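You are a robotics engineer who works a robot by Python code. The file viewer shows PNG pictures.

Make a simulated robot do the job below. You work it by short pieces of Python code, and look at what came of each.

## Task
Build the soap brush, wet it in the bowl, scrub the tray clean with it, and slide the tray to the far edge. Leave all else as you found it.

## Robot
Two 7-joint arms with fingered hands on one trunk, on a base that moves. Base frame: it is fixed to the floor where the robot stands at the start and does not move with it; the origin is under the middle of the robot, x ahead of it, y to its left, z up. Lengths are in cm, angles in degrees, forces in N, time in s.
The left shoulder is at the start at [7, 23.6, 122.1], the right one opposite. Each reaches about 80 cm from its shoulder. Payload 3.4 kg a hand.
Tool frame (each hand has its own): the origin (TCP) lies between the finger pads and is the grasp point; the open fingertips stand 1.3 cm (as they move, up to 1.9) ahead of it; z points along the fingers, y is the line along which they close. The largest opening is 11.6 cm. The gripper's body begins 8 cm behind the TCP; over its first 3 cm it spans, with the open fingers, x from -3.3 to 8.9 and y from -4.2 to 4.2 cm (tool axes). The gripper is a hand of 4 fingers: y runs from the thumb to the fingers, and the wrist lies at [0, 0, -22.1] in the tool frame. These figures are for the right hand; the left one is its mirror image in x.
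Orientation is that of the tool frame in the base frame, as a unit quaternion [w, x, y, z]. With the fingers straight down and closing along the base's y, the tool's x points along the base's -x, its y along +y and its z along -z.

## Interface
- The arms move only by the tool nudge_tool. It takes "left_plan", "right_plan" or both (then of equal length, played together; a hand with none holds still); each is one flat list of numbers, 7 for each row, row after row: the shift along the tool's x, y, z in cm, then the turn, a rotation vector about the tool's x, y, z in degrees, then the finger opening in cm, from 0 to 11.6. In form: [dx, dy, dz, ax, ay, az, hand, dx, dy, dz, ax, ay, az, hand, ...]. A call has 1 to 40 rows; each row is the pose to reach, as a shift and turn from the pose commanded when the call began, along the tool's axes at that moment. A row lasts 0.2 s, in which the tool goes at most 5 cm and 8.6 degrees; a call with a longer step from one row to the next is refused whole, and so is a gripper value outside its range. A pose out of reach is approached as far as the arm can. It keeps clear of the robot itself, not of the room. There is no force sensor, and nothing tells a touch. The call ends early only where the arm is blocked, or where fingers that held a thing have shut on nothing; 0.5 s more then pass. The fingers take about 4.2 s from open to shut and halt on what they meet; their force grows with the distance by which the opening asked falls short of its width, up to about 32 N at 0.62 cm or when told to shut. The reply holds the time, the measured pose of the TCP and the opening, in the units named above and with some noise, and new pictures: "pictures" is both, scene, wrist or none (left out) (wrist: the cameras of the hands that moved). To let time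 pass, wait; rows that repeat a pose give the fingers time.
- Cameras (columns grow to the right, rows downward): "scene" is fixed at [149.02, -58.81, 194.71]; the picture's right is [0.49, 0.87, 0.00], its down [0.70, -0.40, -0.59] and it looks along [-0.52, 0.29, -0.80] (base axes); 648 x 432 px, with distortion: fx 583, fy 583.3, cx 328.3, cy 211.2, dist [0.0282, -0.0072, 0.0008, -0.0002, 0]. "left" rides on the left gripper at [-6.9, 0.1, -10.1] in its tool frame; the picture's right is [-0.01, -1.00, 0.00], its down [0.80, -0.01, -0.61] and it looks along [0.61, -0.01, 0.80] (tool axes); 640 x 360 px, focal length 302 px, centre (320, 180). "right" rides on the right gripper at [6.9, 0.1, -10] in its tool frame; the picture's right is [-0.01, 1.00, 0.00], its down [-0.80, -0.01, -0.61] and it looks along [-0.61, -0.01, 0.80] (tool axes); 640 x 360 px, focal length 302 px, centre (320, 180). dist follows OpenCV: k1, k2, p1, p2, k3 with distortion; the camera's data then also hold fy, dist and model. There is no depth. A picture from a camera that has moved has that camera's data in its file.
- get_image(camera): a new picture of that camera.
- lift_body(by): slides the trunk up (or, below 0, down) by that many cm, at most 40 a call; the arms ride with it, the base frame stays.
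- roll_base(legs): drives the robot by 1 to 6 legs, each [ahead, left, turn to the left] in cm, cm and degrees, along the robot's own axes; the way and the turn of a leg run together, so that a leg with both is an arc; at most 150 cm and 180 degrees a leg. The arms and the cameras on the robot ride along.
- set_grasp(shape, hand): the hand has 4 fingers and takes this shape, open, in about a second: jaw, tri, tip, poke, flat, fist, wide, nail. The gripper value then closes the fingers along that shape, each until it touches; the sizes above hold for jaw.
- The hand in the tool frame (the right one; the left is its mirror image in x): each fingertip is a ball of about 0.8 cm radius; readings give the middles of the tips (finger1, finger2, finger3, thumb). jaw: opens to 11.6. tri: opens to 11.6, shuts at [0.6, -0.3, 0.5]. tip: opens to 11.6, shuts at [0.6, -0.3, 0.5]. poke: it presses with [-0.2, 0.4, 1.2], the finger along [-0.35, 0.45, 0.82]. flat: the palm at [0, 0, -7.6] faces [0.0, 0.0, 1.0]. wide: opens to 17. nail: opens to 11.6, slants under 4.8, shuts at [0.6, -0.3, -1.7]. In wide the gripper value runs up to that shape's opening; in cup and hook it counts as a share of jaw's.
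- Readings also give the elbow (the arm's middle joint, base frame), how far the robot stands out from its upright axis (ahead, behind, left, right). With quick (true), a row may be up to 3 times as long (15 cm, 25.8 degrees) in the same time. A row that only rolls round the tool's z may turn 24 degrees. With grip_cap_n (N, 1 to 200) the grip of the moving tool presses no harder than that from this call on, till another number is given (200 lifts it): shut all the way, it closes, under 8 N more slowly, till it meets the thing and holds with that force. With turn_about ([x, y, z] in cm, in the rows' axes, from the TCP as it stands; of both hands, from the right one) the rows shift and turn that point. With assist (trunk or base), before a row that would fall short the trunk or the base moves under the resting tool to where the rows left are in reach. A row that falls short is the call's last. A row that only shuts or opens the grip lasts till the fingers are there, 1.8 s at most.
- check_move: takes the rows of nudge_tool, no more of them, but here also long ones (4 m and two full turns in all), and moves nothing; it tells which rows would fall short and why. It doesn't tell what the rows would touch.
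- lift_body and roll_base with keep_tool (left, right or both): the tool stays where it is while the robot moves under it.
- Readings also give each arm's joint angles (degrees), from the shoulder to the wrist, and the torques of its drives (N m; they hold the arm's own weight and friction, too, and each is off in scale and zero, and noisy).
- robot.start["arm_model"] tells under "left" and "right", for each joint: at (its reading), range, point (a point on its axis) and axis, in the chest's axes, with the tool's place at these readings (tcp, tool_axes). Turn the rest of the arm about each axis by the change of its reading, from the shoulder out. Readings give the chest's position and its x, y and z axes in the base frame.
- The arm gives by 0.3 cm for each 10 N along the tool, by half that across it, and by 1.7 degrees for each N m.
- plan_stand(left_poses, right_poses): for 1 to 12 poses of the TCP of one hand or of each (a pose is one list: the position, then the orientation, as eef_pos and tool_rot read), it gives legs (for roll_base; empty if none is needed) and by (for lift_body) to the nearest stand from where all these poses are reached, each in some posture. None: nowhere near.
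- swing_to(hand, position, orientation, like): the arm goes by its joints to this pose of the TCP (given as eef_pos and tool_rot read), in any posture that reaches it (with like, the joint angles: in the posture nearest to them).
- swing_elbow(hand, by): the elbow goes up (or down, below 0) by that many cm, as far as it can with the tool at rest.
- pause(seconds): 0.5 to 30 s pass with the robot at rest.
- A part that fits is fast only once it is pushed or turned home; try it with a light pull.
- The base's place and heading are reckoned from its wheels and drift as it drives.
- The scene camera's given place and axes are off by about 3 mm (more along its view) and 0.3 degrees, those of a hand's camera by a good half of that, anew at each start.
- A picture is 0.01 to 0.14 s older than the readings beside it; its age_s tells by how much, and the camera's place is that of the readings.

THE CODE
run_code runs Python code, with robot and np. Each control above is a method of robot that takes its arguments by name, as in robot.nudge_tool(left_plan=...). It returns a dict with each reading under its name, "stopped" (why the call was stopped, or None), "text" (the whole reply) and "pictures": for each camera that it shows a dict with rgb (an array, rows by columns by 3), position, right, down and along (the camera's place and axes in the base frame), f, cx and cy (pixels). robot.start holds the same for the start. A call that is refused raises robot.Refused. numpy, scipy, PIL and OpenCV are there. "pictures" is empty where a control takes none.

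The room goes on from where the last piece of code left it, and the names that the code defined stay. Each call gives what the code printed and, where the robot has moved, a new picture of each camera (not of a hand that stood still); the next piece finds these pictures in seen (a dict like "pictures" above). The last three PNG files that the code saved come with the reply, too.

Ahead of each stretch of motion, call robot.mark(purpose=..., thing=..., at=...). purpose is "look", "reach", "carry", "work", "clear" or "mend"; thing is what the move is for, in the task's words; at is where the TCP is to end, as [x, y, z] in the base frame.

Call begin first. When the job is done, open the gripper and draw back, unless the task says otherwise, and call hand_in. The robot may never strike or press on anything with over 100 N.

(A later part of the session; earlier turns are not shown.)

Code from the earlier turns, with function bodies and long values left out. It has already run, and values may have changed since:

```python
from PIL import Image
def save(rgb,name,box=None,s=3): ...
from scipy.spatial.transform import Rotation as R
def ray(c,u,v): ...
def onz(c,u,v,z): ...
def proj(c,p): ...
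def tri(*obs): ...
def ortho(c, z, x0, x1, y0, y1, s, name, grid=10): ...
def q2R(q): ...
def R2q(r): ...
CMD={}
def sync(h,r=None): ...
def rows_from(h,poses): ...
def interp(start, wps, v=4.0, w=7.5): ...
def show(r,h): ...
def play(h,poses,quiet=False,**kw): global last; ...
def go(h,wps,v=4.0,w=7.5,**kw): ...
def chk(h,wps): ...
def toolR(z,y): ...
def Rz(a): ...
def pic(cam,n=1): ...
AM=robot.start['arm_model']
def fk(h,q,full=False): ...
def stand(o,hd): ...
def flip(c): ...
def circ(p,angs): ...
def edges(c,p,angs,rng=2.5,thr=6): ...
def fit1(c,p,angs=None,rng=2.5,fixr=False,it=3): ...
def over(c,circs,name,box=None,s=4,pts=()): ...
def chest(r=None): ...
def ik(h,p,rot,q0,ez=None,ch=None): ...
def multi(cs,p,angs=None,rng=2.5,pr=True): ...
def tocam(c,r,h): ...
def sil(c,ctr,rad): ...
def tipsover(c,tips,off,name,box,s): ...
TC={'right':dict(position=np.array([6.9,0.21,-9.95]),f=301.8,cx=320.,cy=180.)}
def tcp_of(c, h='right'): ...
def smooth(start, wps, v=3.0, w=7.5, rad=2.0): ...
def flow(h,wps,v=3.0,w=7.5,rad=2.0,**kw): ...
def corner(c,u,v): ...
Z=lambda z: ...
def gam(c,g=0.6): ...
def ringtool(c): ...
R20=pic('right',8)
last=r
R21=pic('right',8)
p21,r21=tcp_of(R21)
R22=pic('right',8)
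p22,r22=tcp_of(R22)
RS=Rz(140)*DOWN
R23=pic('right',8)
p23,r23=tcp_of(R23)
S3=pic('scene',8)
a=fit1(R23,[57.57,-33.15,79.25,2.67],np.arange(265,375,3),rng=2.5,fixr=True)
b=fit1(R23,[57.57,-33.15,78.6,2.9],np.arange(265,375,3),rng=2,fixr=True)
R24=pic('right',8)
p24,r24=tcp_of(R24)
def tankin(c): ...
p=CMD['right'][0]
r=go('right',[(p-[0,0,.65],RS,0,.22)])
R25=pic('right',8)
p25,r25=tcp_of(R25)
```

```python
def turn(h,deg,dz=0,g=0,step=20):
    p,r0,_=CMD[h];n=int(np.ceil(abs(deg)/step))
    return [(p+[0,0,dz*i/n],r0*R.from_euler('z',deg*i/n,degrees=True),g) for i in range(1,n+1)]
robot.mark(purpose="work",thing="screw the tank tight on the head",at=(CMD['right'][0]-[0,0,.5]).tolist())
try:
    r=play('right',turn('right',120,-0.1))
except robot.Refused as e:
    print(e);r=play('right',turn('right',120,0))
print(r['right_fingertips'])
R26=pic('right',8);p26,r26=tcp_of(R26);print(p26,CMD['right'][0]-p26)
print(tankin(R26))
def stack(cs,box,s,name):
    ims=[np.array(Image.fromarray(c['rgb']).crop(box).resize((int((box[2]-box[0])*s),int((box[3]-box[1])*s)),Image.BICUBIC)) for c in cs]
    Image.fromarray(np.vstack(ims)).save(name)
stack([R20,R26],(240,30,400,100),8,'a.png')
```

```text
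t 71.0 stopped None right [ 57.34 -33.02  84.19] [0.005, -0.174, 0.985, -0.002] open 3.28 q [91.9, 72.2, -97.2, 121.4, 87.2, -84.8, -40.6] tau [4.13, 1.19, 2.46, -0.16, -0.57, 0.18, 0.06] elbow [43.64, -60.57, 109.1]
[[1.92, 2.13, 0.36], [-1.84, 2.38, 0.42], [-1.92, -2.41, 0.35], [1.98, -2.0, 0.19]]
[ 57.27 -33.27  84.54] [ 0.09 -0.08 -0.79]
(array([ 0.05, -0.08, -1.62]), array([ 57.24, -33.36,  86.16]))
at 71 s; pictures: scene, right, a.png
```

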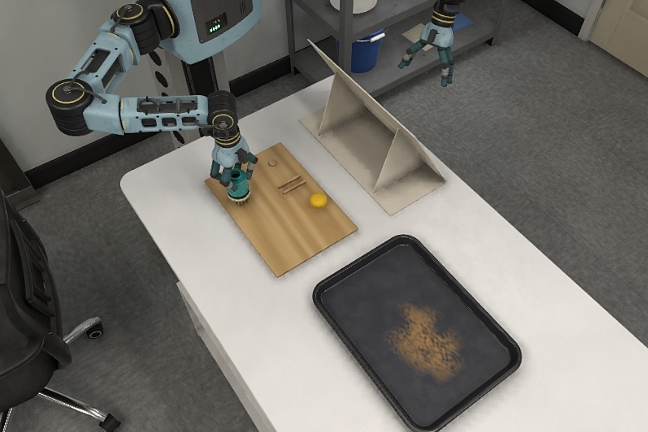

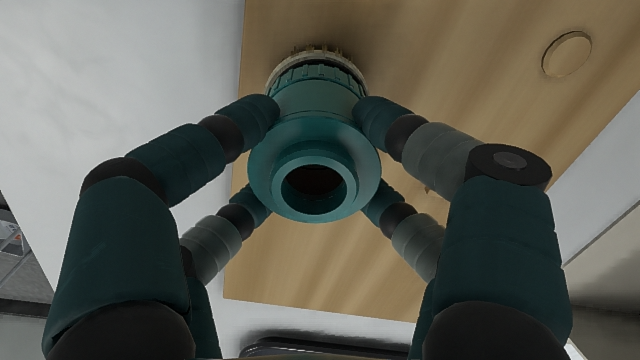

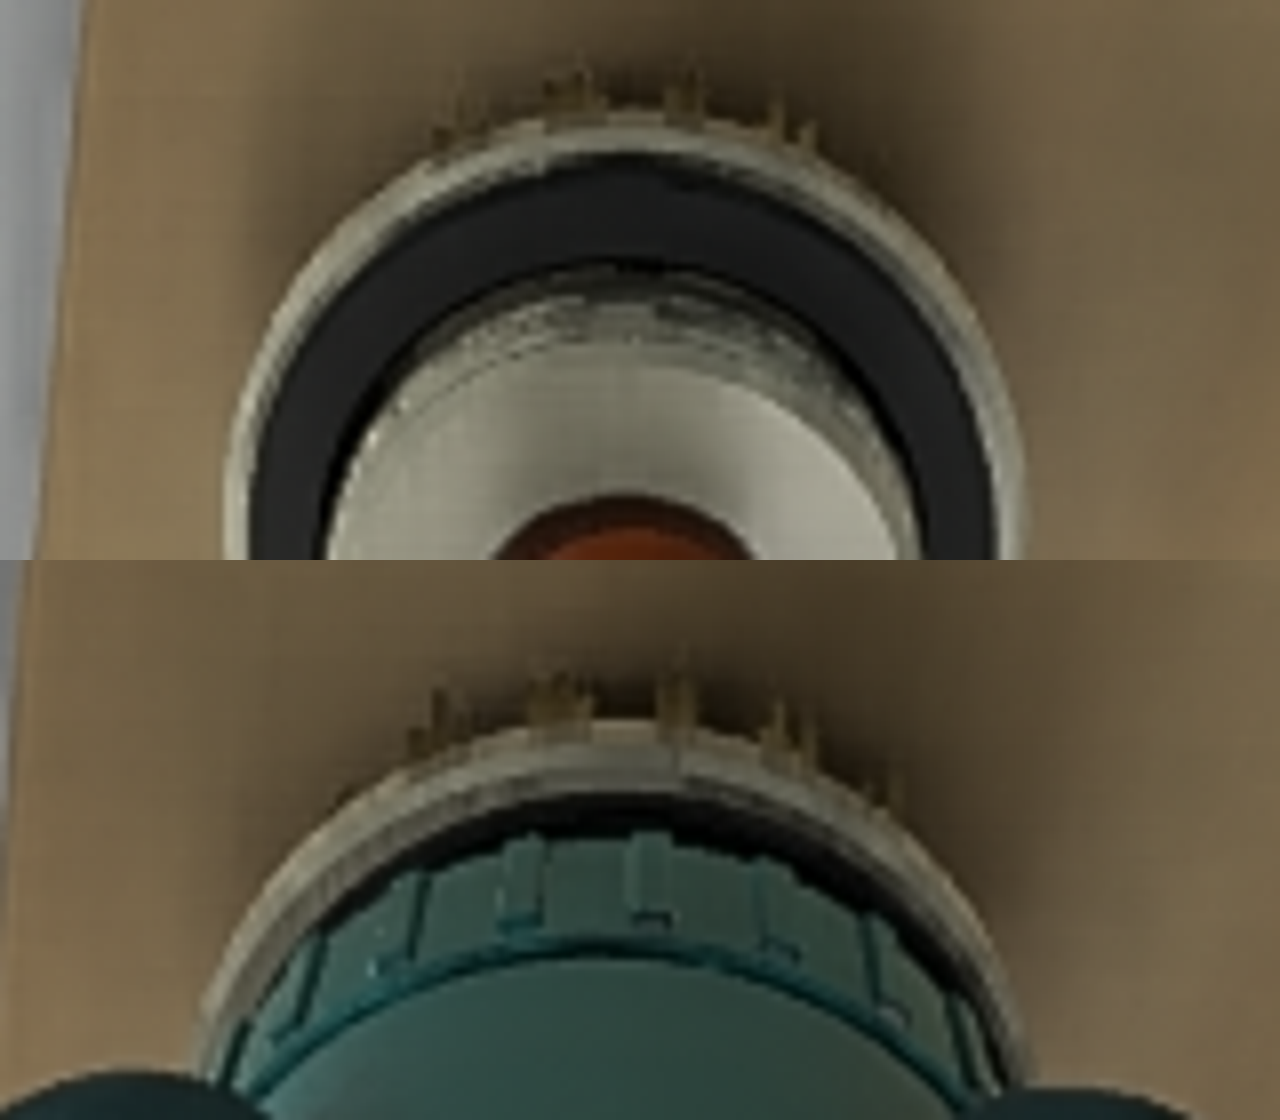

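```python
r=play('right',turn('right',205,-0.2))
print(r['right_fingertips'])
R27=pic('right',8);p27,r27=tcp_of(R27);print(p27,CMD['right'][0]-p27)
print(tankin(R27))
stack([R25,R26,R27],(240,35,400,95),8,'a.png')
S4=pic('scene',8);stack([S3,S4],(215,165,265,210),12,'b.png')
```

```text
t 73.9 stopped None right [ 57.41 -33.12  84.1 ] [0.001, 0.999, -0.045, 0.002] open 3.34 q [88.5, 71.9, -93.9, 120.8, 86.6, -85.8, 164.3] tau [3.15, -0.22, 1.77, 0.59, 0.2, 0.49, 0.07] elbow [44.07, -60.2, 108.56]
[[1.92, 2.13, 0.36], [-1.84, 2.38, 0.42], [-1.92, -2.41, 0.35], [1.98, -2.0, 0.19]]
[ 57.52 -32.93  84.32] [-0.16 -0.42 -0.77]
(array([ 0.06, -0.08, -1.64]), array([ 57.59, -32.85,  85.96]))
at 74 s; pictures: scene, right, a.png, b.png
```

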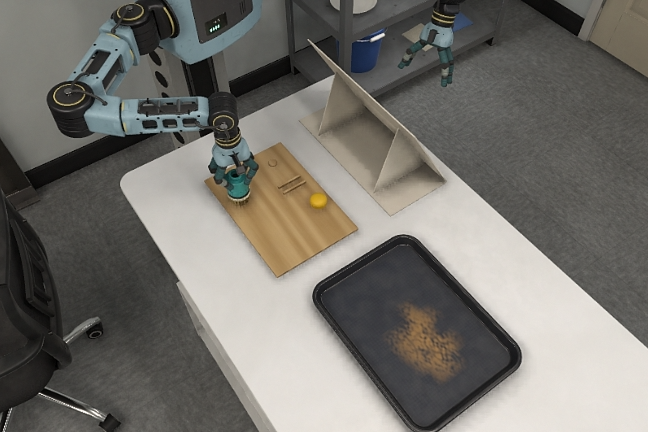

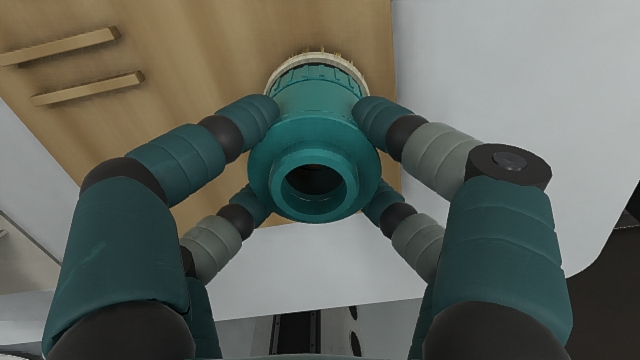

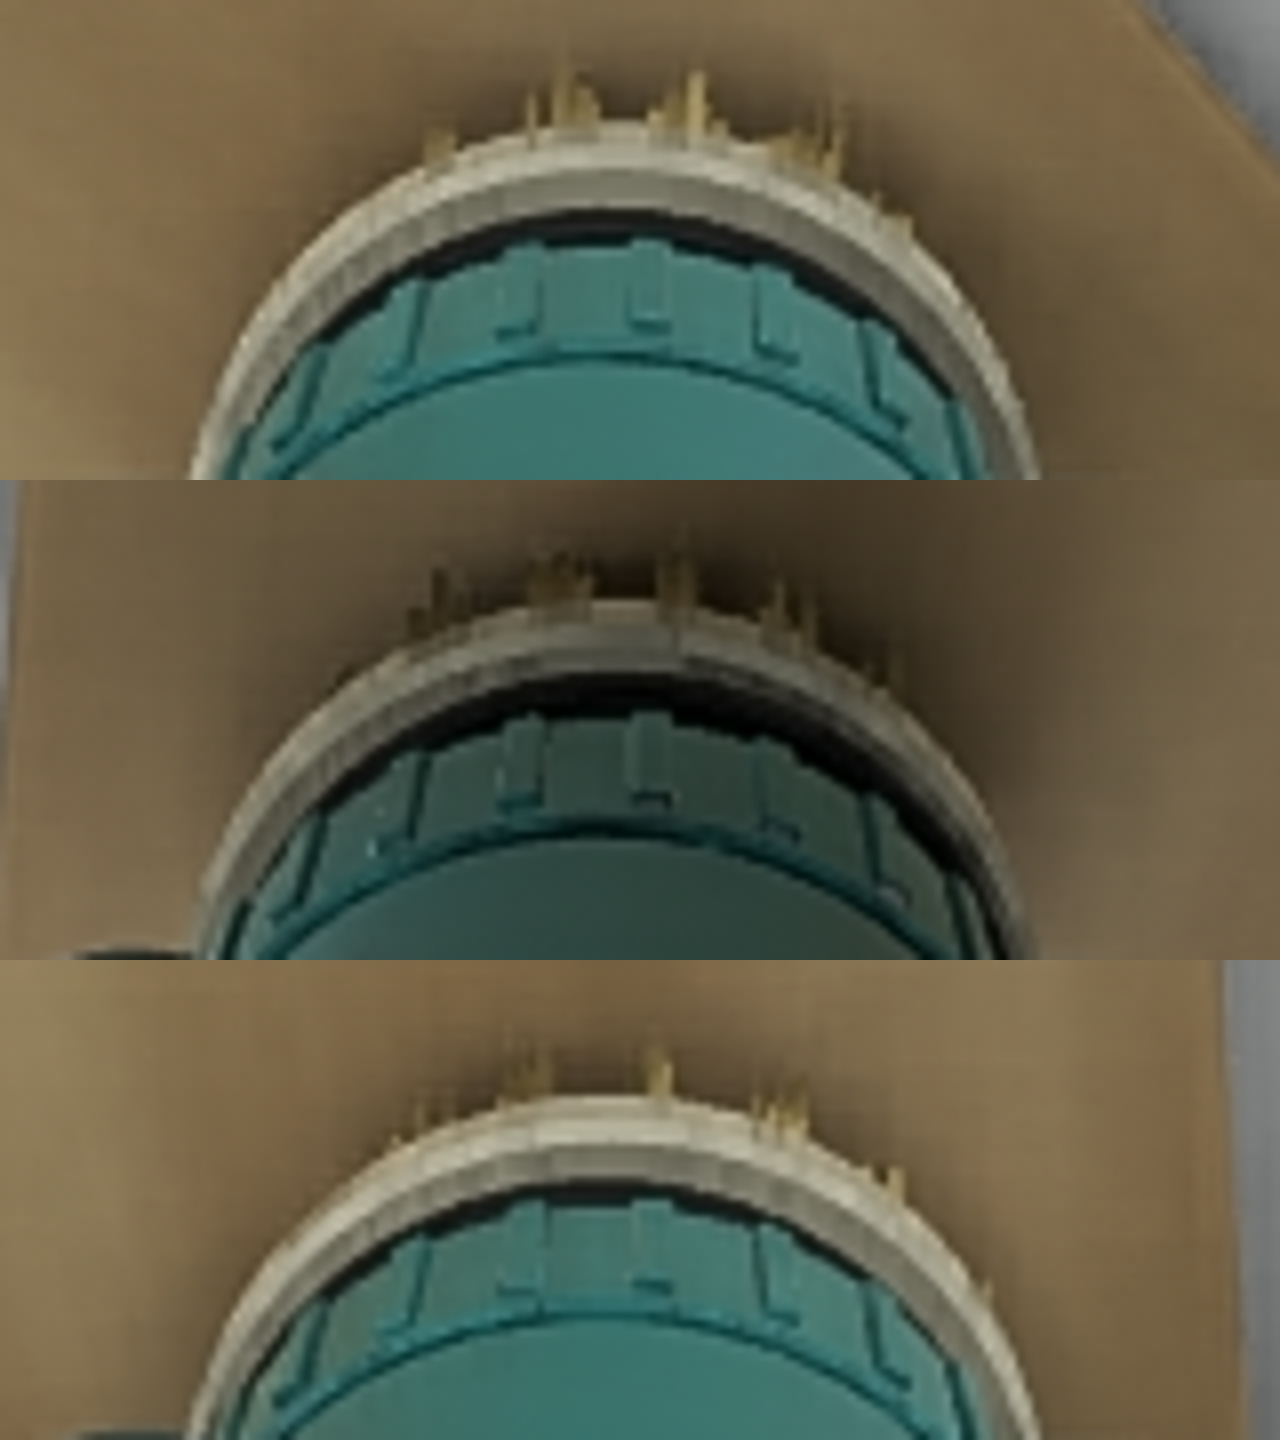

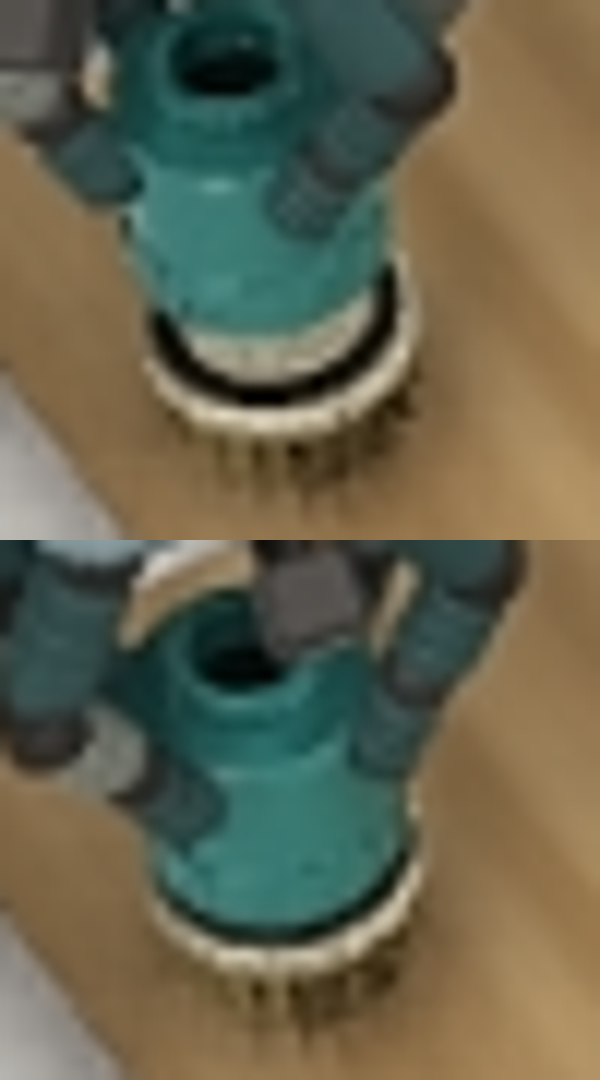

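```python
def stroke(back,fwd,up=0.6,press=0.55):
    p,r0,_=CMD['right']
    r=play('right',[(p+[0,0,up],r0,0),(p+[0,0,up],r0,5.6)],quiet=True)
    if r['stopped']: return r
    ps=turn('right',-back,0,5.6,step=23.5)
    r=play('right',ps,quiet=True)
    if r['stopped']: return r
    global Ro
    Ro=pic('right',4);print('open',tankin(Ro),r['right_joint torques'])
    p,r0,_=CMD['right']
    r=play('right',[(p,r0,0),(p-[0,0,press],r0,0)],quiet=True)
    if r['stopped']: return r
    return play('right',turn('right',fwd,-0.3*fwd/360))
# turns beyond 180 degrees must keep their direction in the rows
def rows_from(h,poses):
    p0,r0,_=CMD[h];out=[];prev=np.zeros(3)
    for p,r,g in poses:
        v=(r0.inv()*r).as_rotvec(degrees=True);n=np.linalg.norm(v)
        if n>1e-6:
            alt=v*(n-360)/n
            if np.linalg.norm(alt-prev)<np.linalg.norm(v-prev): v=alt
        prev=v
        out+=list(r0.inv().apply(np.array(p)-p0))+list(v)+[g]
    return [float(x) for x in out]
r=stroke(328,328)
R28=pic('right',8);p28,r28=tcp_of(R28);print(p28,CMD['right'][0]-p28)
print(tankin(R28))
stack([R27,R28],(240,35,400,95),8,'a.png')
S5=pic('scene',8);stack([S4,S5],(215,165,265,210),12,'b.png')
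```

```text
open (array([ 0.23, -0.01, -1.66]), array([ 57.68, -33.12,  86.  ])) [8.18, 0.94, 5.94, 0.68, -0.08, 0.14, 0.0]
t 85.2 stopped None right [ 57.36 -32.88  83.62] [0.002, 0.999, -0.044, 0.001] open 3.36 q [87.0, 71.8, -92.8, 120.9, 86.0, -85.8, 164.5] tau [4.88, 0.65, 3.24, 0.04, -0.27, 0.18, 0.06] elbow [44.08, -60.18, 108.38]
[ 57.33 -32.84  83.82] [ 0.03 -0.51 -0.5 ]
(array([ 0.25,  0.11, -1.83]), array([ 57.56, -32.96,  85.66]))
at 85 s; pictures: scene, right, a.png, b.png
```

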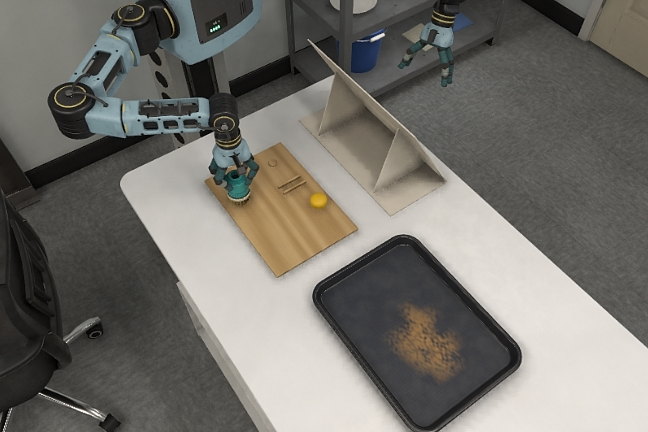

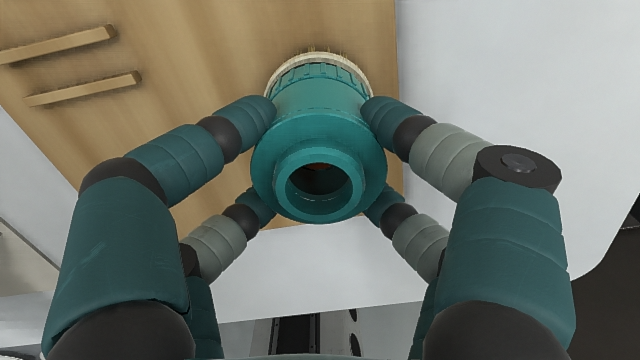

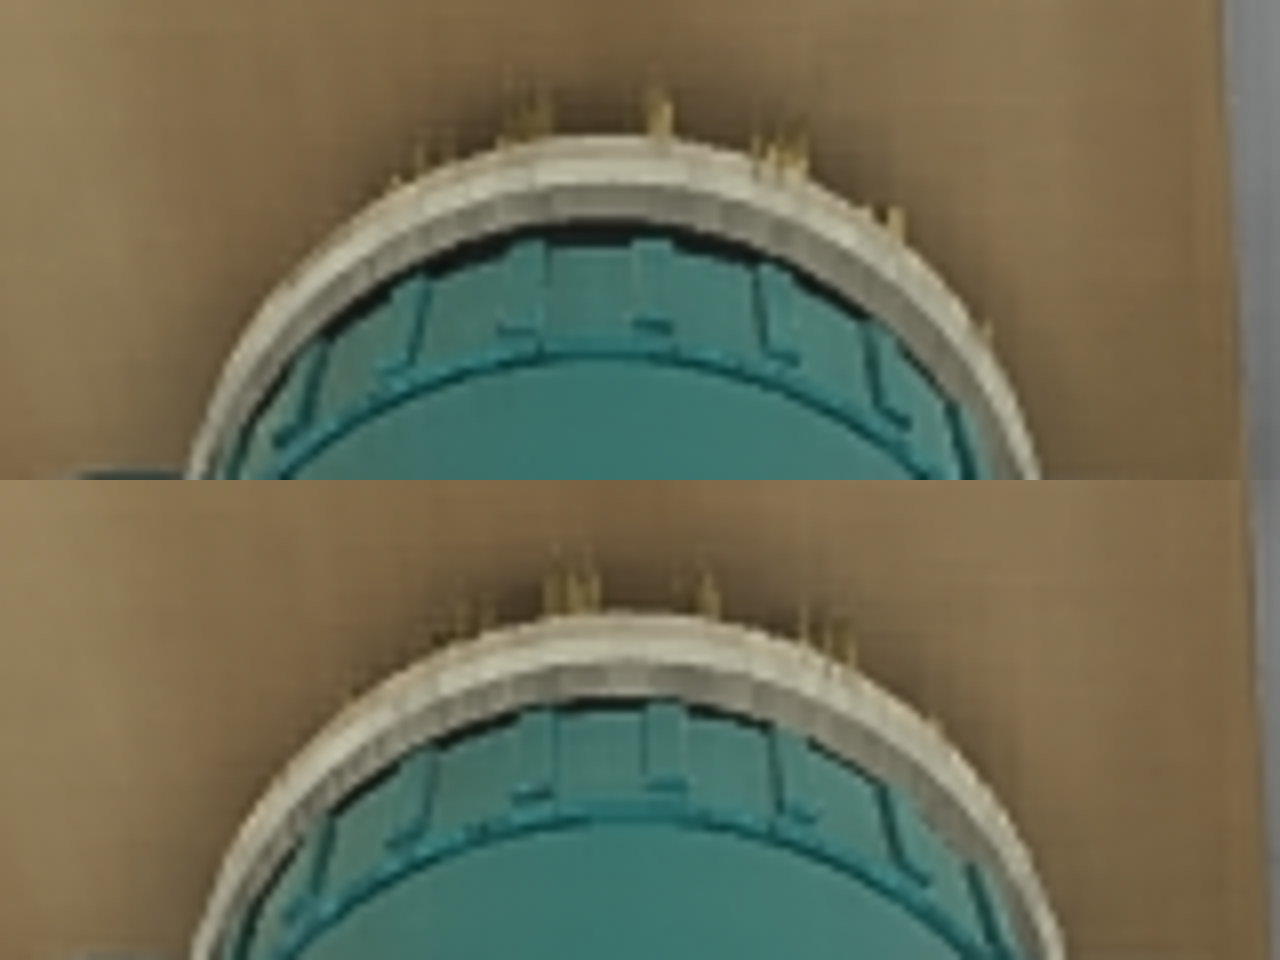

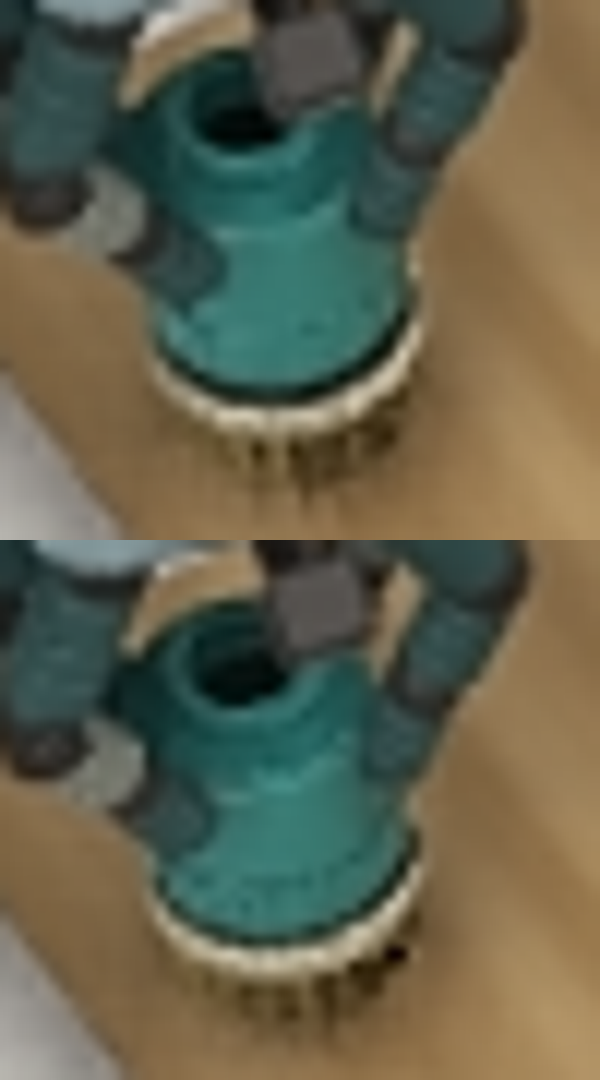

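```python
sync('left');print(last['left_joint angles'],last['left_elbow'],CMD['left'][0])
c,A=chest();print(c)
SH=[np.array(x,float) for x in ([37.3,12,75.5],[38.85,-2.3,101.2],[80.3,2.2,101.2],[78.6,16.5,75.5])]
uu,vv=np.meshgrid(np.linspace(0,1,30),np.linspace(0,1,22))
SHP=(SH[0]+uu.reshape(-1,1)*(SH[3]-SH[0])+vv.reshape(-1,1)*(SH[1]-SH[0]))
SHP=np.vstack([SHP]+[np.array([47.5,-4.5,75.5])+t*np.array([-.5,4.5,23]) for t in np.linspace(0,1,15)])
def clear(h,q,ch=None):
    c,A=ch or chest();tcp,ax,pts=fk(h,q,True);W=[A@x+c for x in (pts[1],pts[3],pts[5],tcp)]
    out=[]
    for a,b in zip(W[:-1],W[1:]):
        L=a+np.linspace(0,1,12)[:,None]*(b-a);out.append(np.linalg.norm(L[:,None]-SHP[None],axis=2).min())
    return np.array(out),W
def LR(head,tilt):
    z=np.array([np.cos(np.radians(head))*np.cos(np.radians(tilt)),np.sin(np.radians(head))*np.cos(np.radians(tilt)),-np.sin(np.radians(tilt))])
    return toolR(z,[-np.sin(np.radians(head)),np.cos(np.radians(head)),0])
print(LR(-30,0).as_matrix())
ql=np.array(last['left_joint angles'])
for P_,hd,tl in (([57,-33,84],-30,0),([57,-33,84],-30,15),([54,-35,86],-40,0),([50,-35,86],-50,0)):
    print(P_,hd,tl);qq=ql.copy()
    for ez in (104,98,92,88,84):
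        qq,e,el=ik('left',P_,LR(hd,tl),qq,ez);cl,W=clear('left',qq);print(' ',ez,qq.round(),e,el.round(),W[2].round(),cl.round(1))
```

```text
[59.5, 45.6, -38.2, 71.4, -99.0, 100.6, 22.4] [19.63, 27.44, 100.31] [52.03 27.04 88.3 ]
[ 10.2  -20.79 109.05]
[[ 0.    0.5   0.87]
 [ 0.    0.87 -0.5 ]
 [-1.    0.    0.  ]]
[57, -33, 84] -30 0
  104 [ -11.  -23.  -45.   85. -140.    8. -154.] 0.0 [10. -9. 85.] [ 38. -22.  84.] [29.4 21.  21. ]
  98 [ -11.  -23.  -45.   85. -140.    8. -154.] 0.0 [10. -9. 85.] [ 38. -22.  84.] [29.4 21.  21. ]
  92 [ -11.  -23.  -45.   85. -140.    8. -154.] 0.0 [10. -9. 85.] [ 38. -22.  84.] [29.4 21.  21. ]
  88 [ -11.  -23.  -45.   85. -140.    8. -154.] 0.0 [10. -9. 85.] [ 38. -22.  84.] [29.4 21.  21. ]
  84 [  -9.  -21.  -47.   85. -152.    7. -139.] 0.0 [11. -8. 84.] [ 38. -22.  84.] [29.1 21.  21. ]
[57, -33, 84] -30 15
  104 [ -11.  -23.  -43.   92. -164.   26. -130.] 3.72 [10. -9. 85.] [ 39. -19.  87.] [29.3 18.7 18.7]
  98 [ -11.  -23.  -43.   92. -164.   26. -130.] 3.72 [10. -9. 85.] [ 39. -19.  87.] [29.3 18.7 18.7]
  92 [ -11.  -23.  -43.   92. -164.   26. -130.] 3.72 [10. -9. 85.] [ 39. -19.  87.] [29.3 18.7 18.7]
  88 [ -11.  -23.  -43.   92. -164.   26. -130.] 3.72 [10. -9. 85.] [ 39. -19.  87.] [29.3 18.7 18.7]
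  84 [ -11.  -23.  -43.   92. -164.   26. -130.] 3.72 [10. -9. 85.] [ 39. -19.  87.] [29.3 18.7 18.7]
[54, -35, 86] -40 0
  104 [ -15.  -23.  -45.   92. -134.   22. -162.] 0.0 [  9. -10.  85.] [ 37. -21.  86.] [30.2 20.7 20.7]
  98 [ -15.  -23.  -45.   92. -134.   22. -162.] 0.0 [  9. -10.  85.] [ 37. -21.  86.] [30.2 20.7 20.7]
  92 [ -15.  -23.  -45.   92. -134.   22. -162.] 0.0 [  9. -10.  85.] [ 37. -21.  86.] [30.2 20.7 20.7]
  88 [ -15.  -23.  -45.   92. -134.   22. -162.] 0.0 [  9. -10.  85.] [ 37. -21.  86.] [30.2 20.7 20.7]
  84 [ -11.  -19.  -48.   92. -138.   19. -152.] 0.0 [10. -8. 84.] [ 37. -21.  86.] [29.7 20.7 20.7]
[50, -35, 86] -50 0
  104 [  12.    2.  -67.   99. -164.   12.  -93.] 0.01 [16.  5. 82.] [ 36. -18.  86.] [22.4 17.4 19.2]
  98 [  12.    2.  -67.   99. -164.   12.  -93.] 0.01 [16.  5. 82.] [ 36. -18.  86.] [22.4 17.4 19.2]
  92 [  12.    2.  -67.   99. -164.   12.  -93.] 0.0 [16.  5. 82.] [ 36. -18.  86.] [22.5 17.4 19.2]
  88 [  12.    2.  -67.   99. -164.   12.  -93.] 0.0 [16.  5. 82.] [ 36. -18.  86.] [22.5 17.4 19.2]
  84 [  12.    2.  -67.   99. -164.   12.  -93.] 0.0 [16.  5. 82.] [ 36. -18.  86.] [22.5 17.4 19.2]
at 85 s; pictures: none, as the robot has not moved
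```

```python
HP=np.array([[x,y,z] for x in(-3.3,3.3) for y in(-7.4,7.4) for z in (1.3,-4)]+[[-8.9,y,z] for y in(-3,3) for z in(-8,-13)]+[[0,0,-17],[0,0,-22]])
def handpts(h,p,ax):
    X=HP*([1,1,1] if h=='left' else [-1,1,1]);return p+X@ax.T
def pathinfo(h,qa,qb,n=9):
    c,A=chest()
    for t in np.linspace(0,1,n):
        q=qa+(qb-qa)*t;cl,W=clear(h,q);tcp,ax=fk(h,q);Hh=handpts(h,A@tcp+c,A@ax)
        print('  ',W[3].round(),(A@ax[:,2]).round(1),'el',W[1].round(),'wr',W[2].round(),cl.round(),'hand',np.linalg.norm(Hh[:,None]-SHP[None],axis=2).min().round(1),'zmin',Hh[:,2].min().round())
for P_,hd,tl in (([57,-33,84],-40,0),([57,-33,84],-40,10),([49,-26,85],-40,10)):
    print(P_,hd,tl)
    for seed in ([20,0,-70,90,10,-20,80],[20,0,-70,90,-150,20,-100]):
      for ez in (92,86,83):
        qq,e,el=ik('left',P_,LR(hd,tl),np.array(seed,float),ez);cl,W=clear('left',qq);print(' ',ez,qq.round(),e,el.round(),W[2].round(),cl.round(1))
r=robot.check_move(left_plan=rows_from('left',interp(CMD['left'],[([30,20,92],LR(10,60),11.6)],8,20)));print(r.keys(),r['text'])
```

```text
[57, -33, 84] -40 0
  92 [ 29.   0. -77.  86. -54. -17. 172.] 0.01 [22.  6. 85.] [ 40. -19.  84.] [15.7 12.8 17.3]
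  86 [ 29.   0. -77.  86. -54. -17. 172.] 0.0 [22.  6. 85.] [ 40. -19.  84.] [15.8 12.8 17.3]
  83 [ 10.  -7. -59.  86.  10.  -7.  85.] 0.0 [16.  0. 83.] [ 40. -19.  84.] [22.6 16.9 17.3]
  92 [   9.   -8.  -58.   86. -164.    8. -102.] 0.0 [16.  0. 83.] [ 40. -19.  84.] [22.9 16.9 17.3]
  86 [   9.   -8.  -58.   86. -164.    8. -102.] 0.0 [16.  0. 83.] [ 40. -19.  84.] [22.9 16.9 17.3]
  83 [   9.   -8.  -57.   86. -162.    8. -105.] 0.0 [16. -0. 83.] [ 40. -19.  84.] [23.1 16.9 17.3]
[57, -33, 84] -40 10
  92 [ 52.   2. -95.  91. -27. -33. 172.] 0.0 [29.  9. 92.] [ 40. -19.  88.] [10.5  6.4 18. ]
  86 [ 30.  -0. -75.  91. -15. -26. 135.] 0.0 [23.  6. 86.] [ 40. -19.  88.] [15.  11.9 18. ]
  83 [ 10.  -9. -57.  91.   8. -24.  86.] 0.0 [17. -1. 83.] [ 40. -19.  88.] [22.6 17.2 18. ]
  92 [  -7.  -23.  -43.   91. -156.   30. -136.] 0.0 [12. -8. 85.] [ 40. -19.  88.] [28.3 18.  18. ]
  86 [  -7.  -23.  -43.   91. -156.   30. -136.] 0.0 [12. -8. 85.] [ 40. -19.  88.] [28.3 18.  18. ]
  83 [   3.  -14.  -51.   91. -164.   26. -113.] 0.0 [14. -4. 83.] [ 40. -19.  88.] [25.7 17.8 18. ]
[49, -26, 85] -40 10
  92 [ 51.  21. -99. 117. -30. -40. 171.] 0.0 [25. 17. 92.] [ 32. -12.  89.] [18.2  9.6 15.8]
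  86 [ 28.  21. -80. 117. -20. -32. 142.] 0.0 [18. 15. 86.] [ 32. -12.  89.] [21.  12.8 15.8]
  83 [ 12.  16. -66. 117.  -6. -29. 113.] 0.0 [13. 11. 83.] [ 32. -12.  89.] [24.8 14.9 15.8]
  92 [ -33.  -23.  -36.  117. -148.   46. -159.] 0.0 [  2. -12.  87.] [ 32. -12.  89.] [31.9 15.8 15.8]
  86 [ -30.  -18.  -37.  117. -149.   43. -153.] 0.0 [  2. -10.  86.] [ 32. -12.  89.] [31.9 15.8 15.8]
  83 [ -19.   -6.  -43.  117. -154.   36. -133.] 0.0 [ 4. -3. 83.] [ 32. -12.  89.] [31.8 15.8 15.8]
dict_keys(['stopped', 'text', 'left hand would fall short', 'left fingertips at the last pose, as now bent (base frame)', 'pictures']) left hand would fall short: row 5, 6 (row 5: joint 4 at its end (1 is at the shoulder); short by 0.5 cm and 2.0 degrees; the last pose is in reach with the trunk moved by -15.0 cm; with assist the robot looks for a place from which the rows are in reach)
left fingertips at the last pose, as now bent (base frame): [[30.8, 26.8, 92.5], [27.6, 26.3, 90.6], [29.9, 13.3, 90.6], [33.1, 13.8, 92.5]]
at 85 s; pictures: scene
```

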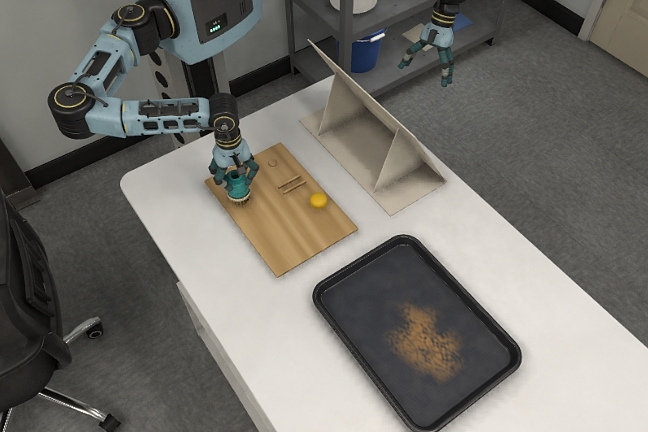

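```python
from scipy.optimize import minimize
from scipy.spatial import cKDTree
tree=cKDTree(SHP);c,A=chest()
PL=np.array([49,-26.2,84.]);RL=LR(-40,10)
qg,e,el=ik('left',PL,RL,np.array([12,16,-66,117,-6,-29,113.]),83.5);print(qg,e,el)
rg=np.array(AM['left']['range'])
def bez(v,t): return (1-t)**3*ql+3*t*(1-t)**2*v[:7]+3*t*t*(1-t)*v[7:]+t**3*qg
def geom(q):
    tcp,ax,pts=fk('left',q,True);W=[A@x+c for x in (pts[1],pts[3],pts[5],tcp)];Hh=handpts('left',W[3],A@ax)
    L=np.vstack([a+np.linspace(0,1,6)[:,None]*(b-a) for a,b in zip(W[:2],W[1:3])])
    return W,Hh,L,A@ax
def cost(v):
    J=0;prev=None
    for t in np.linspace(0,1,15):
        q=bez(v,t);W,Hh,L,ax=geom(q)
        J+=np.sum(np.maximum(0,rg[:,0]+8-q)**2+np.maximum(0,q-rg[:,1]+8)**2)
        J+=5*max(0,8-tree.query(Hh)[0].min())**2+5*max(0,13-tree.query(L)[0].min())**2
        J+=5*np.sum(np.maximum(0,80.3-Hh[:,2])**2)
        ch=(np.vstack([Hh,L[9:]])-c)@A
        dd=np.linalg.norm(np.maximum(0,np.abs(ch-[0,0,-3])-[15,17,16]),axis=1);J+=3*np.sum(np.maximum(0,7-dd)**2)
        if prev is not None: J+=0.15*np.sum((W[3]-prev[1])**2)+0.01*np.sum((q-prev[0])**2)
        prev=(q,W[3])
    return J
best=None
for m in ([0,30,-50,135,-50,40,60],[30,20,-30,130,-50,40,60]):
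    s=minimize(cost,np.array(m*2,float),method='L-BFGS-B',options=dict(maxiter=25,eps=0.05));print(s.fun)
    if best is None or s.fun<best.fun: best=s
for t in np.linspace(0,1,11):
    q=bez(best.x,t);W,Hh,L,ax=geom(q);print(q.round(),W[3].round(),ax[:,2].round(1),'el',W[1].round(),'wr',W[2].round(),tree.query(Hh)[0].min().round(1),tree.query(L)[0].min().round(1),Hh[:,2].min().round(1))
```

```text
[ 15.85  17.74 -70.52 115.64 -12.09 -27.72 123.05] 0.0 [14.18 11.95 83.44]
2205.7707648614073
912.8266605524258
[ 60.  46. -38.  71. -99. 101.  22.] [52. 27. 88.] [ 0.2 -0.3 -0.9] el [ 20.  27. 101.] wr [ 48.  34. 109.] 12.8 30.0 85.9
[ 51.  49. -22.  83. -91.  90.  34.] [54. 25. 96.] [ 0.5 -0.5 -0.7] el [17. 28. 99.] wr [ 43.  35. 113.] 14.1 31.0 92.2
[ 45.  50.  -9.  92. -83.  83.  43.] [ 54.  23. 105.] [ 0.7 -0.5 -0.5] el [15. 28. 98.] wr [ 39.  35. 116.] 16.7 31.5 100.4
[ 40.  48.   1. 100. -77.  76.  52.] [ 52.  20. 112.] [ 0.7 -0.6 -0.3] el [14. 28. 97.] wr [ 36.  34. 118.] 17.3 31.6 105.5
[ 37.  46.   6. 107. -70.  71.  61.] [ 50.  17. 117.] [ 0.7 -0.7 -0.1] el [14. 27. 96.] wr [ 34.  32. 119.] 17.5 31.4 108.7
[ 34.  42.   7. 112. -64.  64.  69.] [ 48.  13. 120.] [ 0.7 -0.7  0.1] el [15. 26. 94.] wr [ 34.  30. 118.] 19.1 30.7 109.3
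[ 32.  37.   4. 115. -57.  55.  78.] [ 48.   9. 122.] [ 0.6 -0.8  0.3] el [16. 24. 92.] wr [ 36.  26. 115.] 16.8 28.0 108.8
[ 29.  32.  -6. 117. -48.  43.  87.] [ 49.   5. 122.] [ 0.5 -0.7  0.5] el [16. 22. 90.] wr [ 39.  21. 111.] 11.5 23.0 108.1
[ 26.  27. -21. 118. -38.  25.  97.] [ 53.  -0. 118.] [ 0.5 -0.6  0.6] el [17. 19. 88.] wr [ 42.  13. 105.] 6.6 14.6 104.8
[ 22.  22. -42. 117. -27.   2. 109.] [ 57. -10. 107.] [ 0.7 -0.5  0.5] el [16. 16. 86.] wr [41.  1. 97.] 0.7 0.8 96.6
[ 16.  18. -71. 116. -12. -28. 123.] [ 49. -26.  84.] [ 0.8 -0.6 -0.2] el [14. 12. 83.] wr [ 32. -12.  88.] 14.3 14.9 80.5
at 85 s; pictures: none, as the robot has not moved
```

```python
FL=R.from_euler('z',180,degrees=True)
def LB(h,t): return LR(h,t)*FL
print((CMD['left'][1].inv()*LB(-64,68)).as_rotvec(degrees=True))
PL=np.array([48.8,-26.0,85.5]);RL=LB(-42,20)
WP=[([30,21,86.5],LB(-90,52),11.6),([27.5,-6,86.5],LB(-82,28),11.6),([36,-20,86],LB(-62,20),11.6),(PL,RL,11.6)]
psL=smooth(CMD['left'],WP,v=3.6,w=7,rad=4);print(len(psL))
qq=ql.copy()
for i,(p,r_,g) in enumerate(psL):
    qq,e,el=ik('left',p,r_,qq);W,Hh,L,ax=geom(qq)
    if i%2==0 or i==len(psL)-1: print(qq.round(),e,W[3].round(),'el',W[1].round(),'wr',W[2].round(),tree.query(Hh)[0].min().round(1),tree.query(L)[0].min().round(1),Hh[:,2].min().round(1))
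print(robot.check_move(left_plan=rows_from('left',psL))['text'])
```

```text
[-0.26 -0.15  0.1 ]
22
[ 53.  51. -35.  79. -93. 101.  21.] 0.0 [49. 26. 88.] el [ 17.  28. 100.] wr [ 45.  35. 108.] 12.7 31.3 85.4
[ 39.  64. -29.  93. -80.  98.  15.] 0.0 [42. 24. 87.] el [ 10.  30. 100.] wr [ 39.  35. 107.] 12.5 32.0 84.6
[ 24.  80. -25. 103. -64.  90.   3.] 0.0 [35. 22. 87.] el [  4.  30. 105.] wr [ 34.  35. 105.] 12.0 32.0 83.9
[ 20.  98. -35. 115. -47.  76. -10.] 0.0 [30. 18. 87.] el [  0.  30. 112.] wr [ 29.  32. 103.] 8.2 32.0 83.3
[ 20. 101. -40. 126. -42.  65.  -8.] 0.0 [29. 11. 87.] el [ -0.  30. 113.] wr [ 28.  27. 102.] 2.9 27.6 83.1
[ 18.  99. -42. 136. -41.  54.  -4.] 0.0 [28.  4. 87.] el [  0.  30. 112.] wr [ 27.  21. 100.] 3.1 22.9 83.0
[ 15.  92. -45. 144. -48.  43.   4.] 0.0 [28. -4. 86.] el [  1.  30. 109.] wr [25. 15. 98.] 4.9 18.8 82.8
[  98.   72. -135.  144.  -40.   17.    1.] 1.2 [ 31. -10.  86.] el [ 10.  31. 108.] wr [26.  9. 95.] 7.8 13.9 81.0
[ 105.   40. -145.  144.  -61.  -23.   39.] 0.55 [ 34. -17.  86.] el [ 23.  26. 112.] wr [26.  2. 94.] 10.3 12.1 80.5
[ 101.   21. -137.  138.  -37.  -42.   31.] 0.0 [ 39. -21.  86.] el [ 30.  20. 112.] wr [28. -4. 93.] 11.3 10.3 80.3
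[  99.    9. -129.  128.  -21.  -49.   29.] 0.0 [ 46. -24.  86.] el [ 33.  15. 111.] wr [31. -9. 93.] 12.4 6.9 80.0
[  97.    4. -127.  121.  -14.  -52.   29.] 0.0 [ 49. -26.  85.] el [ 34.  13. 111.] wr [ 33. -12.  93.] 12.8 5.1 79.9
left hand would fall short: row 14, 15, 16, 17, 18 (row 14: joint 4 at its end (1 is at the shoulder); short by 2.5 cm and 2.0 degrees; another posture of the arm reaches the last pose; with assist the robot looks for a place from which the rows are in reach)
left fingertips at the last pose, as now bent (base frame): [[44.4, -30.8, 83.5], [45.3, -31.7, 87.1], [54.2, -21.8, 87.1], [53.2, -21.0, 83.5]]
at 85 s; pictures: scene
```

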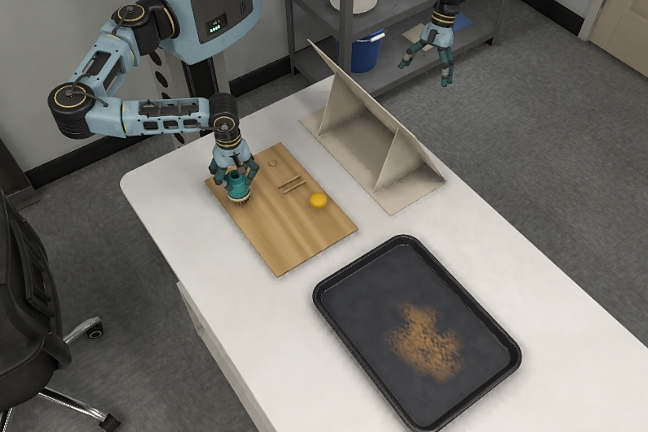

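```python
def rewind(back,up):
    p,r0,_=CMD['right']
    r=play('right',[(p+[0,0,up],r0,0),(p+[0,0,up],r0,5.6)],quiet=True)
    c=pic('right',4);q,w=tankin(c);print('open',q,w)
    d=r0.apply([q[0],q[1]+0.04,0])
    ps=turn('right',-back,0,5.6,step=23.5);n=len(ps)
    ps=[(pp+d*(i+1)/n,rr,g) for i,(pp,rr,g) in enumerate(ps)]
    r=play('right',ps,quiet=True)
    c2=pic('right',4);print('open',tankin(c2),r['right_joint torques'])
    return c,c2
Ra,Rb=rewind(328,0.4)
Sa=pic('scene',8)
p,r0,_=CMD['right']
r=play('right',[(p,r0,0),(p-[0,0,.5],r0,0),(p-[0,0,.9],r0,0)]);print(tankin(pic('right',4)))
r=play('right',turn('right',328,-0.28))
R29=pic('right',8);p29,r29=tcp_of(R29);print(p29,CMD['right'][0]-p29)
print(tankin(R29))
stack([R28,Ra,R29],(240,35,400,95),8,'a.png')
S6=pic('scene',8);stack([Sa,S6],(215,165,265,210),12,'b.png')
```

```text
open [ 0.29 -0.08 -1.86] [ 57.58 -32.99  85.75]
open (array([ 0.01,  0.08, -1.87]), array([ 57.75, -33.06,  85.85])) [8.21, 1.44, 5.86, 0.8, -0.07, 0.17, 0.02]
t 92.6 stopped None right [ 57.73 -33.2   83.43] [0.001, 0.948, -0.319, 0.0] open 3.21 q [86.8, 71.6, -93.6, 119.8, 85.8, -84.7, -164.2] tau [2.51, -0.24, 1.03, 0.76, 0.44, 0.41, 0.02] elbow [43.9, -60.5, 108.33]
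(array([-0.64,  0.  , -0.57]), array([ 57.23, -32.53,  84.2 ]))
t 96.6 stopped None right [ 57.6  -33.08  83.4 ] [0.001, 0.999, -0.037, 0.0] open 3.23 q [84.5, 71.4, -91.0, 119.7, 85.5, -85.5, 162.8] tau [1.89, 1.47, 1.1, -0.15, -0.51, 1.01, 0.42] elbow [44.0, -60.11, 108.18]
[ 57.55 -32.93  83.61] [ 0.1  -0.4  -1.06]
(array([-0.68, -0.03, -0.57]), array([ 56.88, -32.85,  84.18]))
at 97 s; pictures: scene, right, a.png, b.png
```

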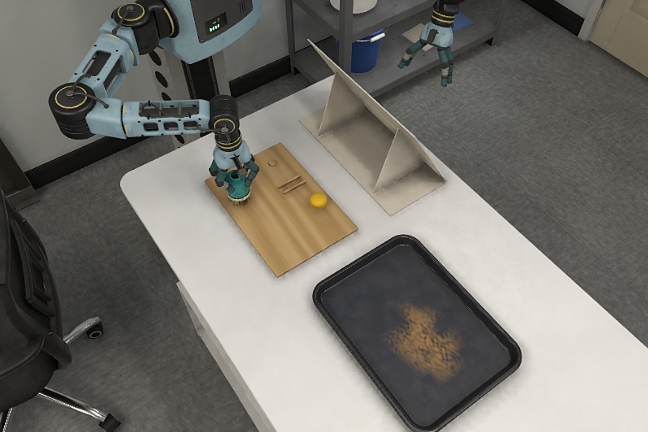

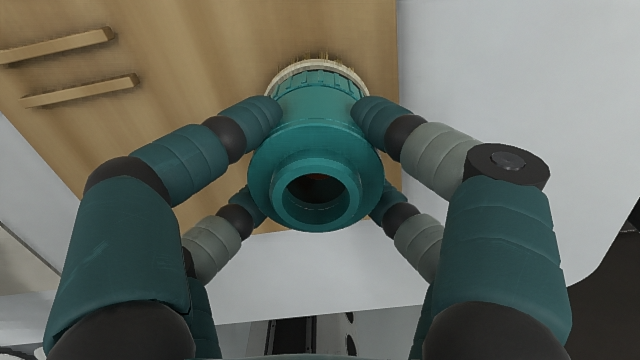

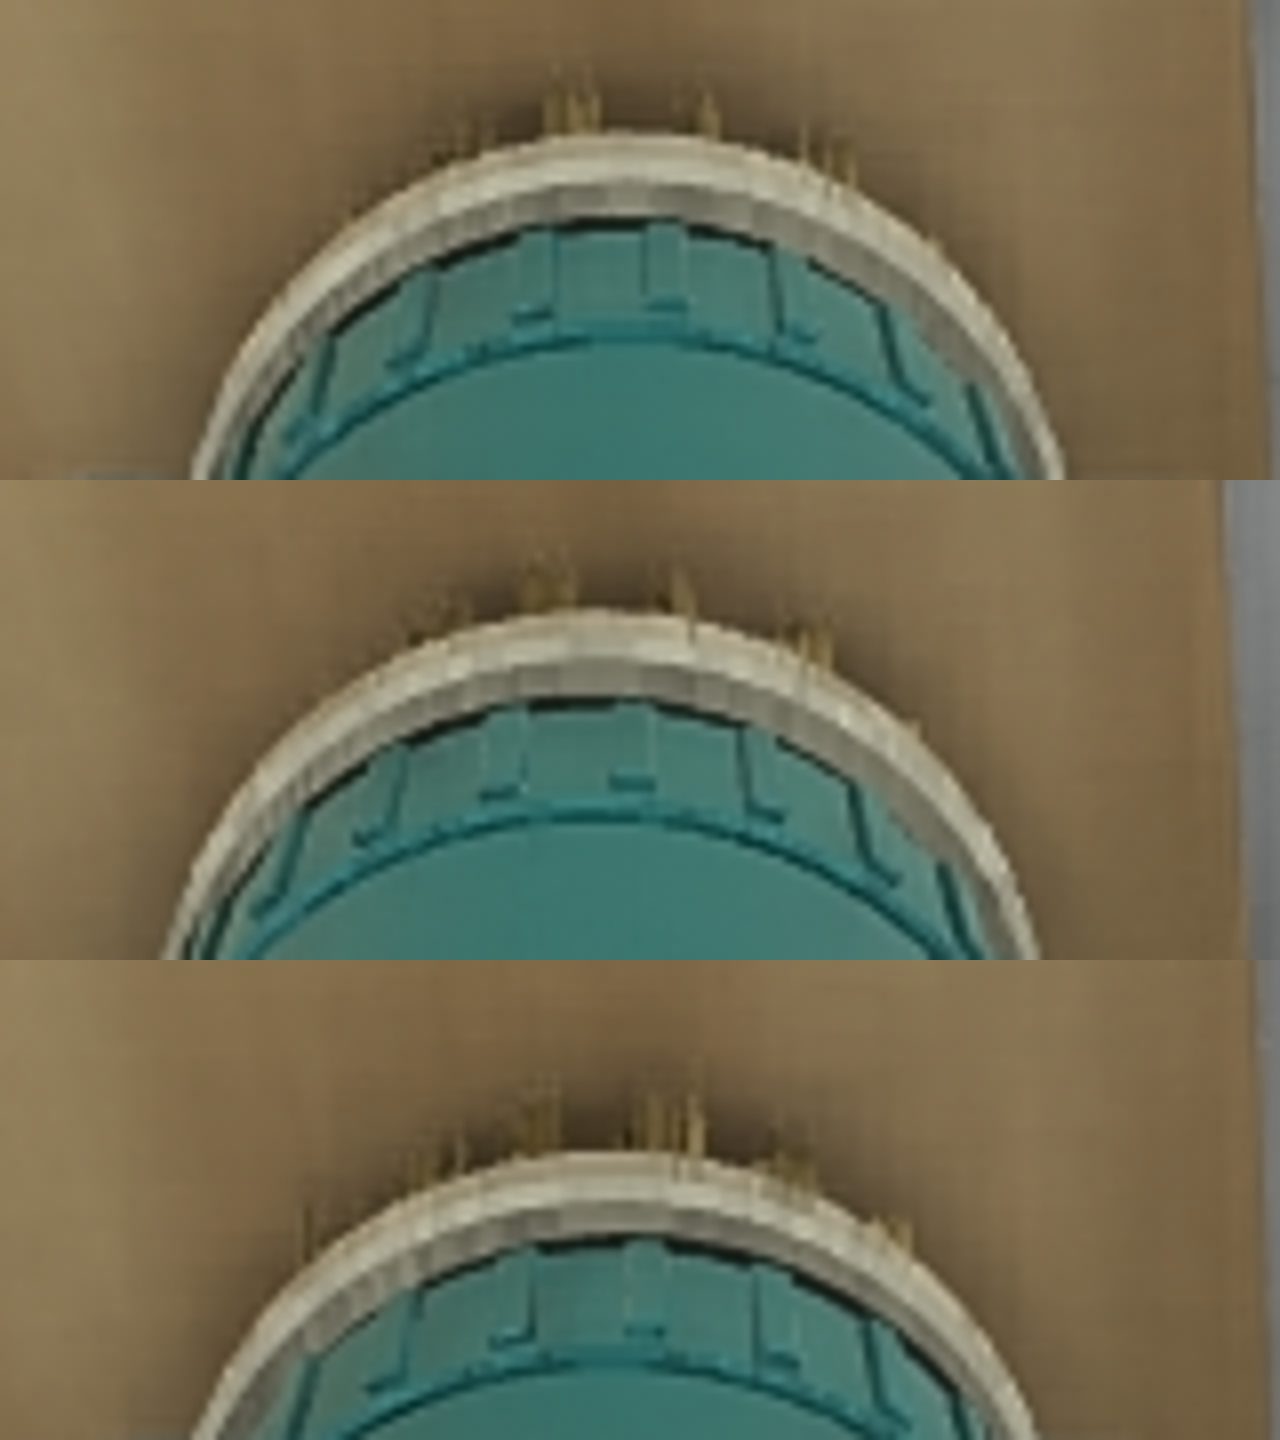

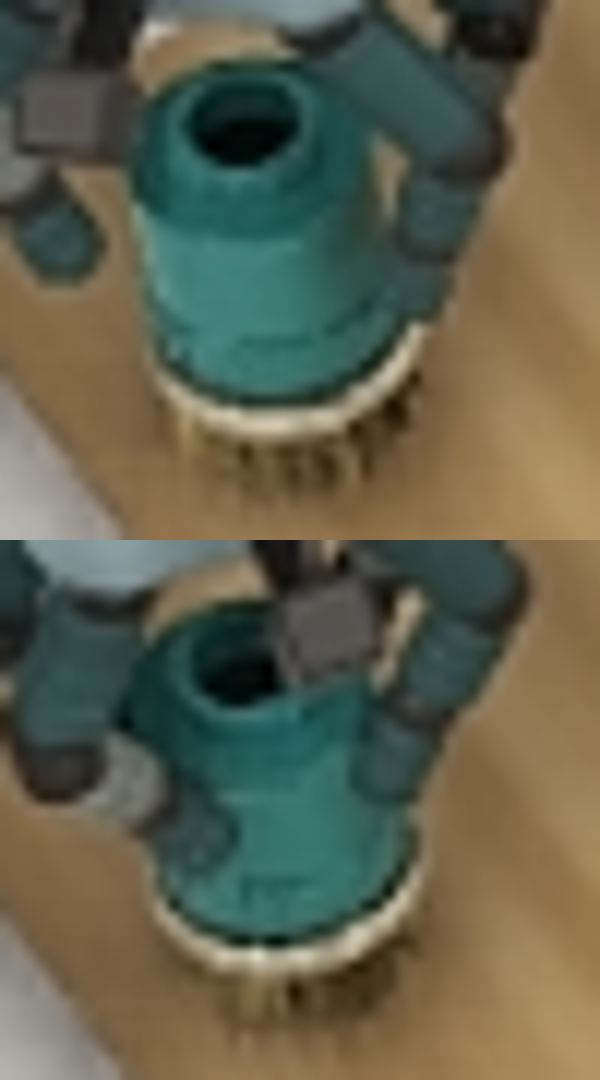

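```python
def tankin(c,z0=None):
    pp,rr=tcp_of(c);best=None
    for z in ([z0] if z0 else np.arange(-1.3,-3.2,-0.2)):
        try: a=fit1(c,list(pp+rr.apply([0,0,z]))+[1.178],np.arange(0,360,8),rng=3,it=2)
        except Exception: continue
        sc=a[1]+abs(a[0][3]-1.178)*0.3+(45-a[2])*0.001
        if best is None or sc<best[0]: best=(sc,a)
    a=best[1];q=rr.inv().apply(a[0][:3]-pp);q=TC['right']['position']+(q-TC['right']['position'])*1.178/a[0][3]
    return q,pp+rr.apply(q)
for n,c_ in dict(R23=R23,R24=R24,R25=R25,R26=R26,R27=R27,R28=R28,Ra=Ra,Rb=Rb,R29=R29).items():
    q,w=tankin(c_);pp,rr=tcp_of(c_);an=np.degrees(np.arctan2(*rr.apply([1,0,0])[1::-1]))
    b=fit1(c_,[w[0],w[1],78.6,2.9],np.arange(an-55,an+55,3),rng=2.5,fixr=True)
    k=fit1(c_,[w[0],w[1],w[2]-4.1,2.55],np.arange(an-45,an+45,3),rng=3,fixr=True)
    print(n,q,w,'flange',rr.inv().apply(b[0][:3]-pp),'knurl',rr.inv().apply(k[0][:3]-pp))
```

```text
R23 [-0.01 -0.08 -1.52] [ 57.38 -33.11  87.3 ] flange [-0.08 -0.18  7.19] knurl [ 0.06 -0.07  2.58]
R24 [-0.01 -0.08 -1.53] [ 57.57 -33.08  86.32] flange [ 0.01 -0.06  6.19] knurl [ 0.04 -0.07  2.57]
R25 [ 0.03 -0.1  -1.61] [ 57.57 -32.98  86.19] flange [ 0.01 -0.02  5.98] knurl [ 0.06 -0.06  2.49]
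R26 [ 0.05 -0.08 -1.63] [ 57.23 -33.36  86.16] flange [ 0.05 -0.05  5.94] knurl [ 0.09 -0.06  2.47]
R27 [ 0.06 -0.08 -1.63] [ 57.58 -32.85  85.95] flange [ 0.   -0.04  5.72] knurl [ 0.07 -0.07  2.47]
R28 [ 0.24  0.1  -1.83] [ 57.56 -32.96  85.66] flange [0.14 0.07 5.23] knurl [0.22 0.07 2.27]
Ra [ 0.29 -0.08 -1.87] [ 57.59 -32.99  85.76] flange [ 0.13 -0.11  5.29] knurl [ 0.24 -0.1   2.23]
Rb [ 0.01  0.08 -1.87] [ 57.75 -33.06  85.84] flange [-0.13  0.08  5.37] knurl [-0.01  0.07  2.23]
R29 [ 0.   -0.   -2.09] [ 57.55 -32.92  85.7 ] flange [-0.13 -0.02  5.01] knurl [-0.02 -0.02  2.01]
at 97 s; pictures: none, as the robot has not moved
```

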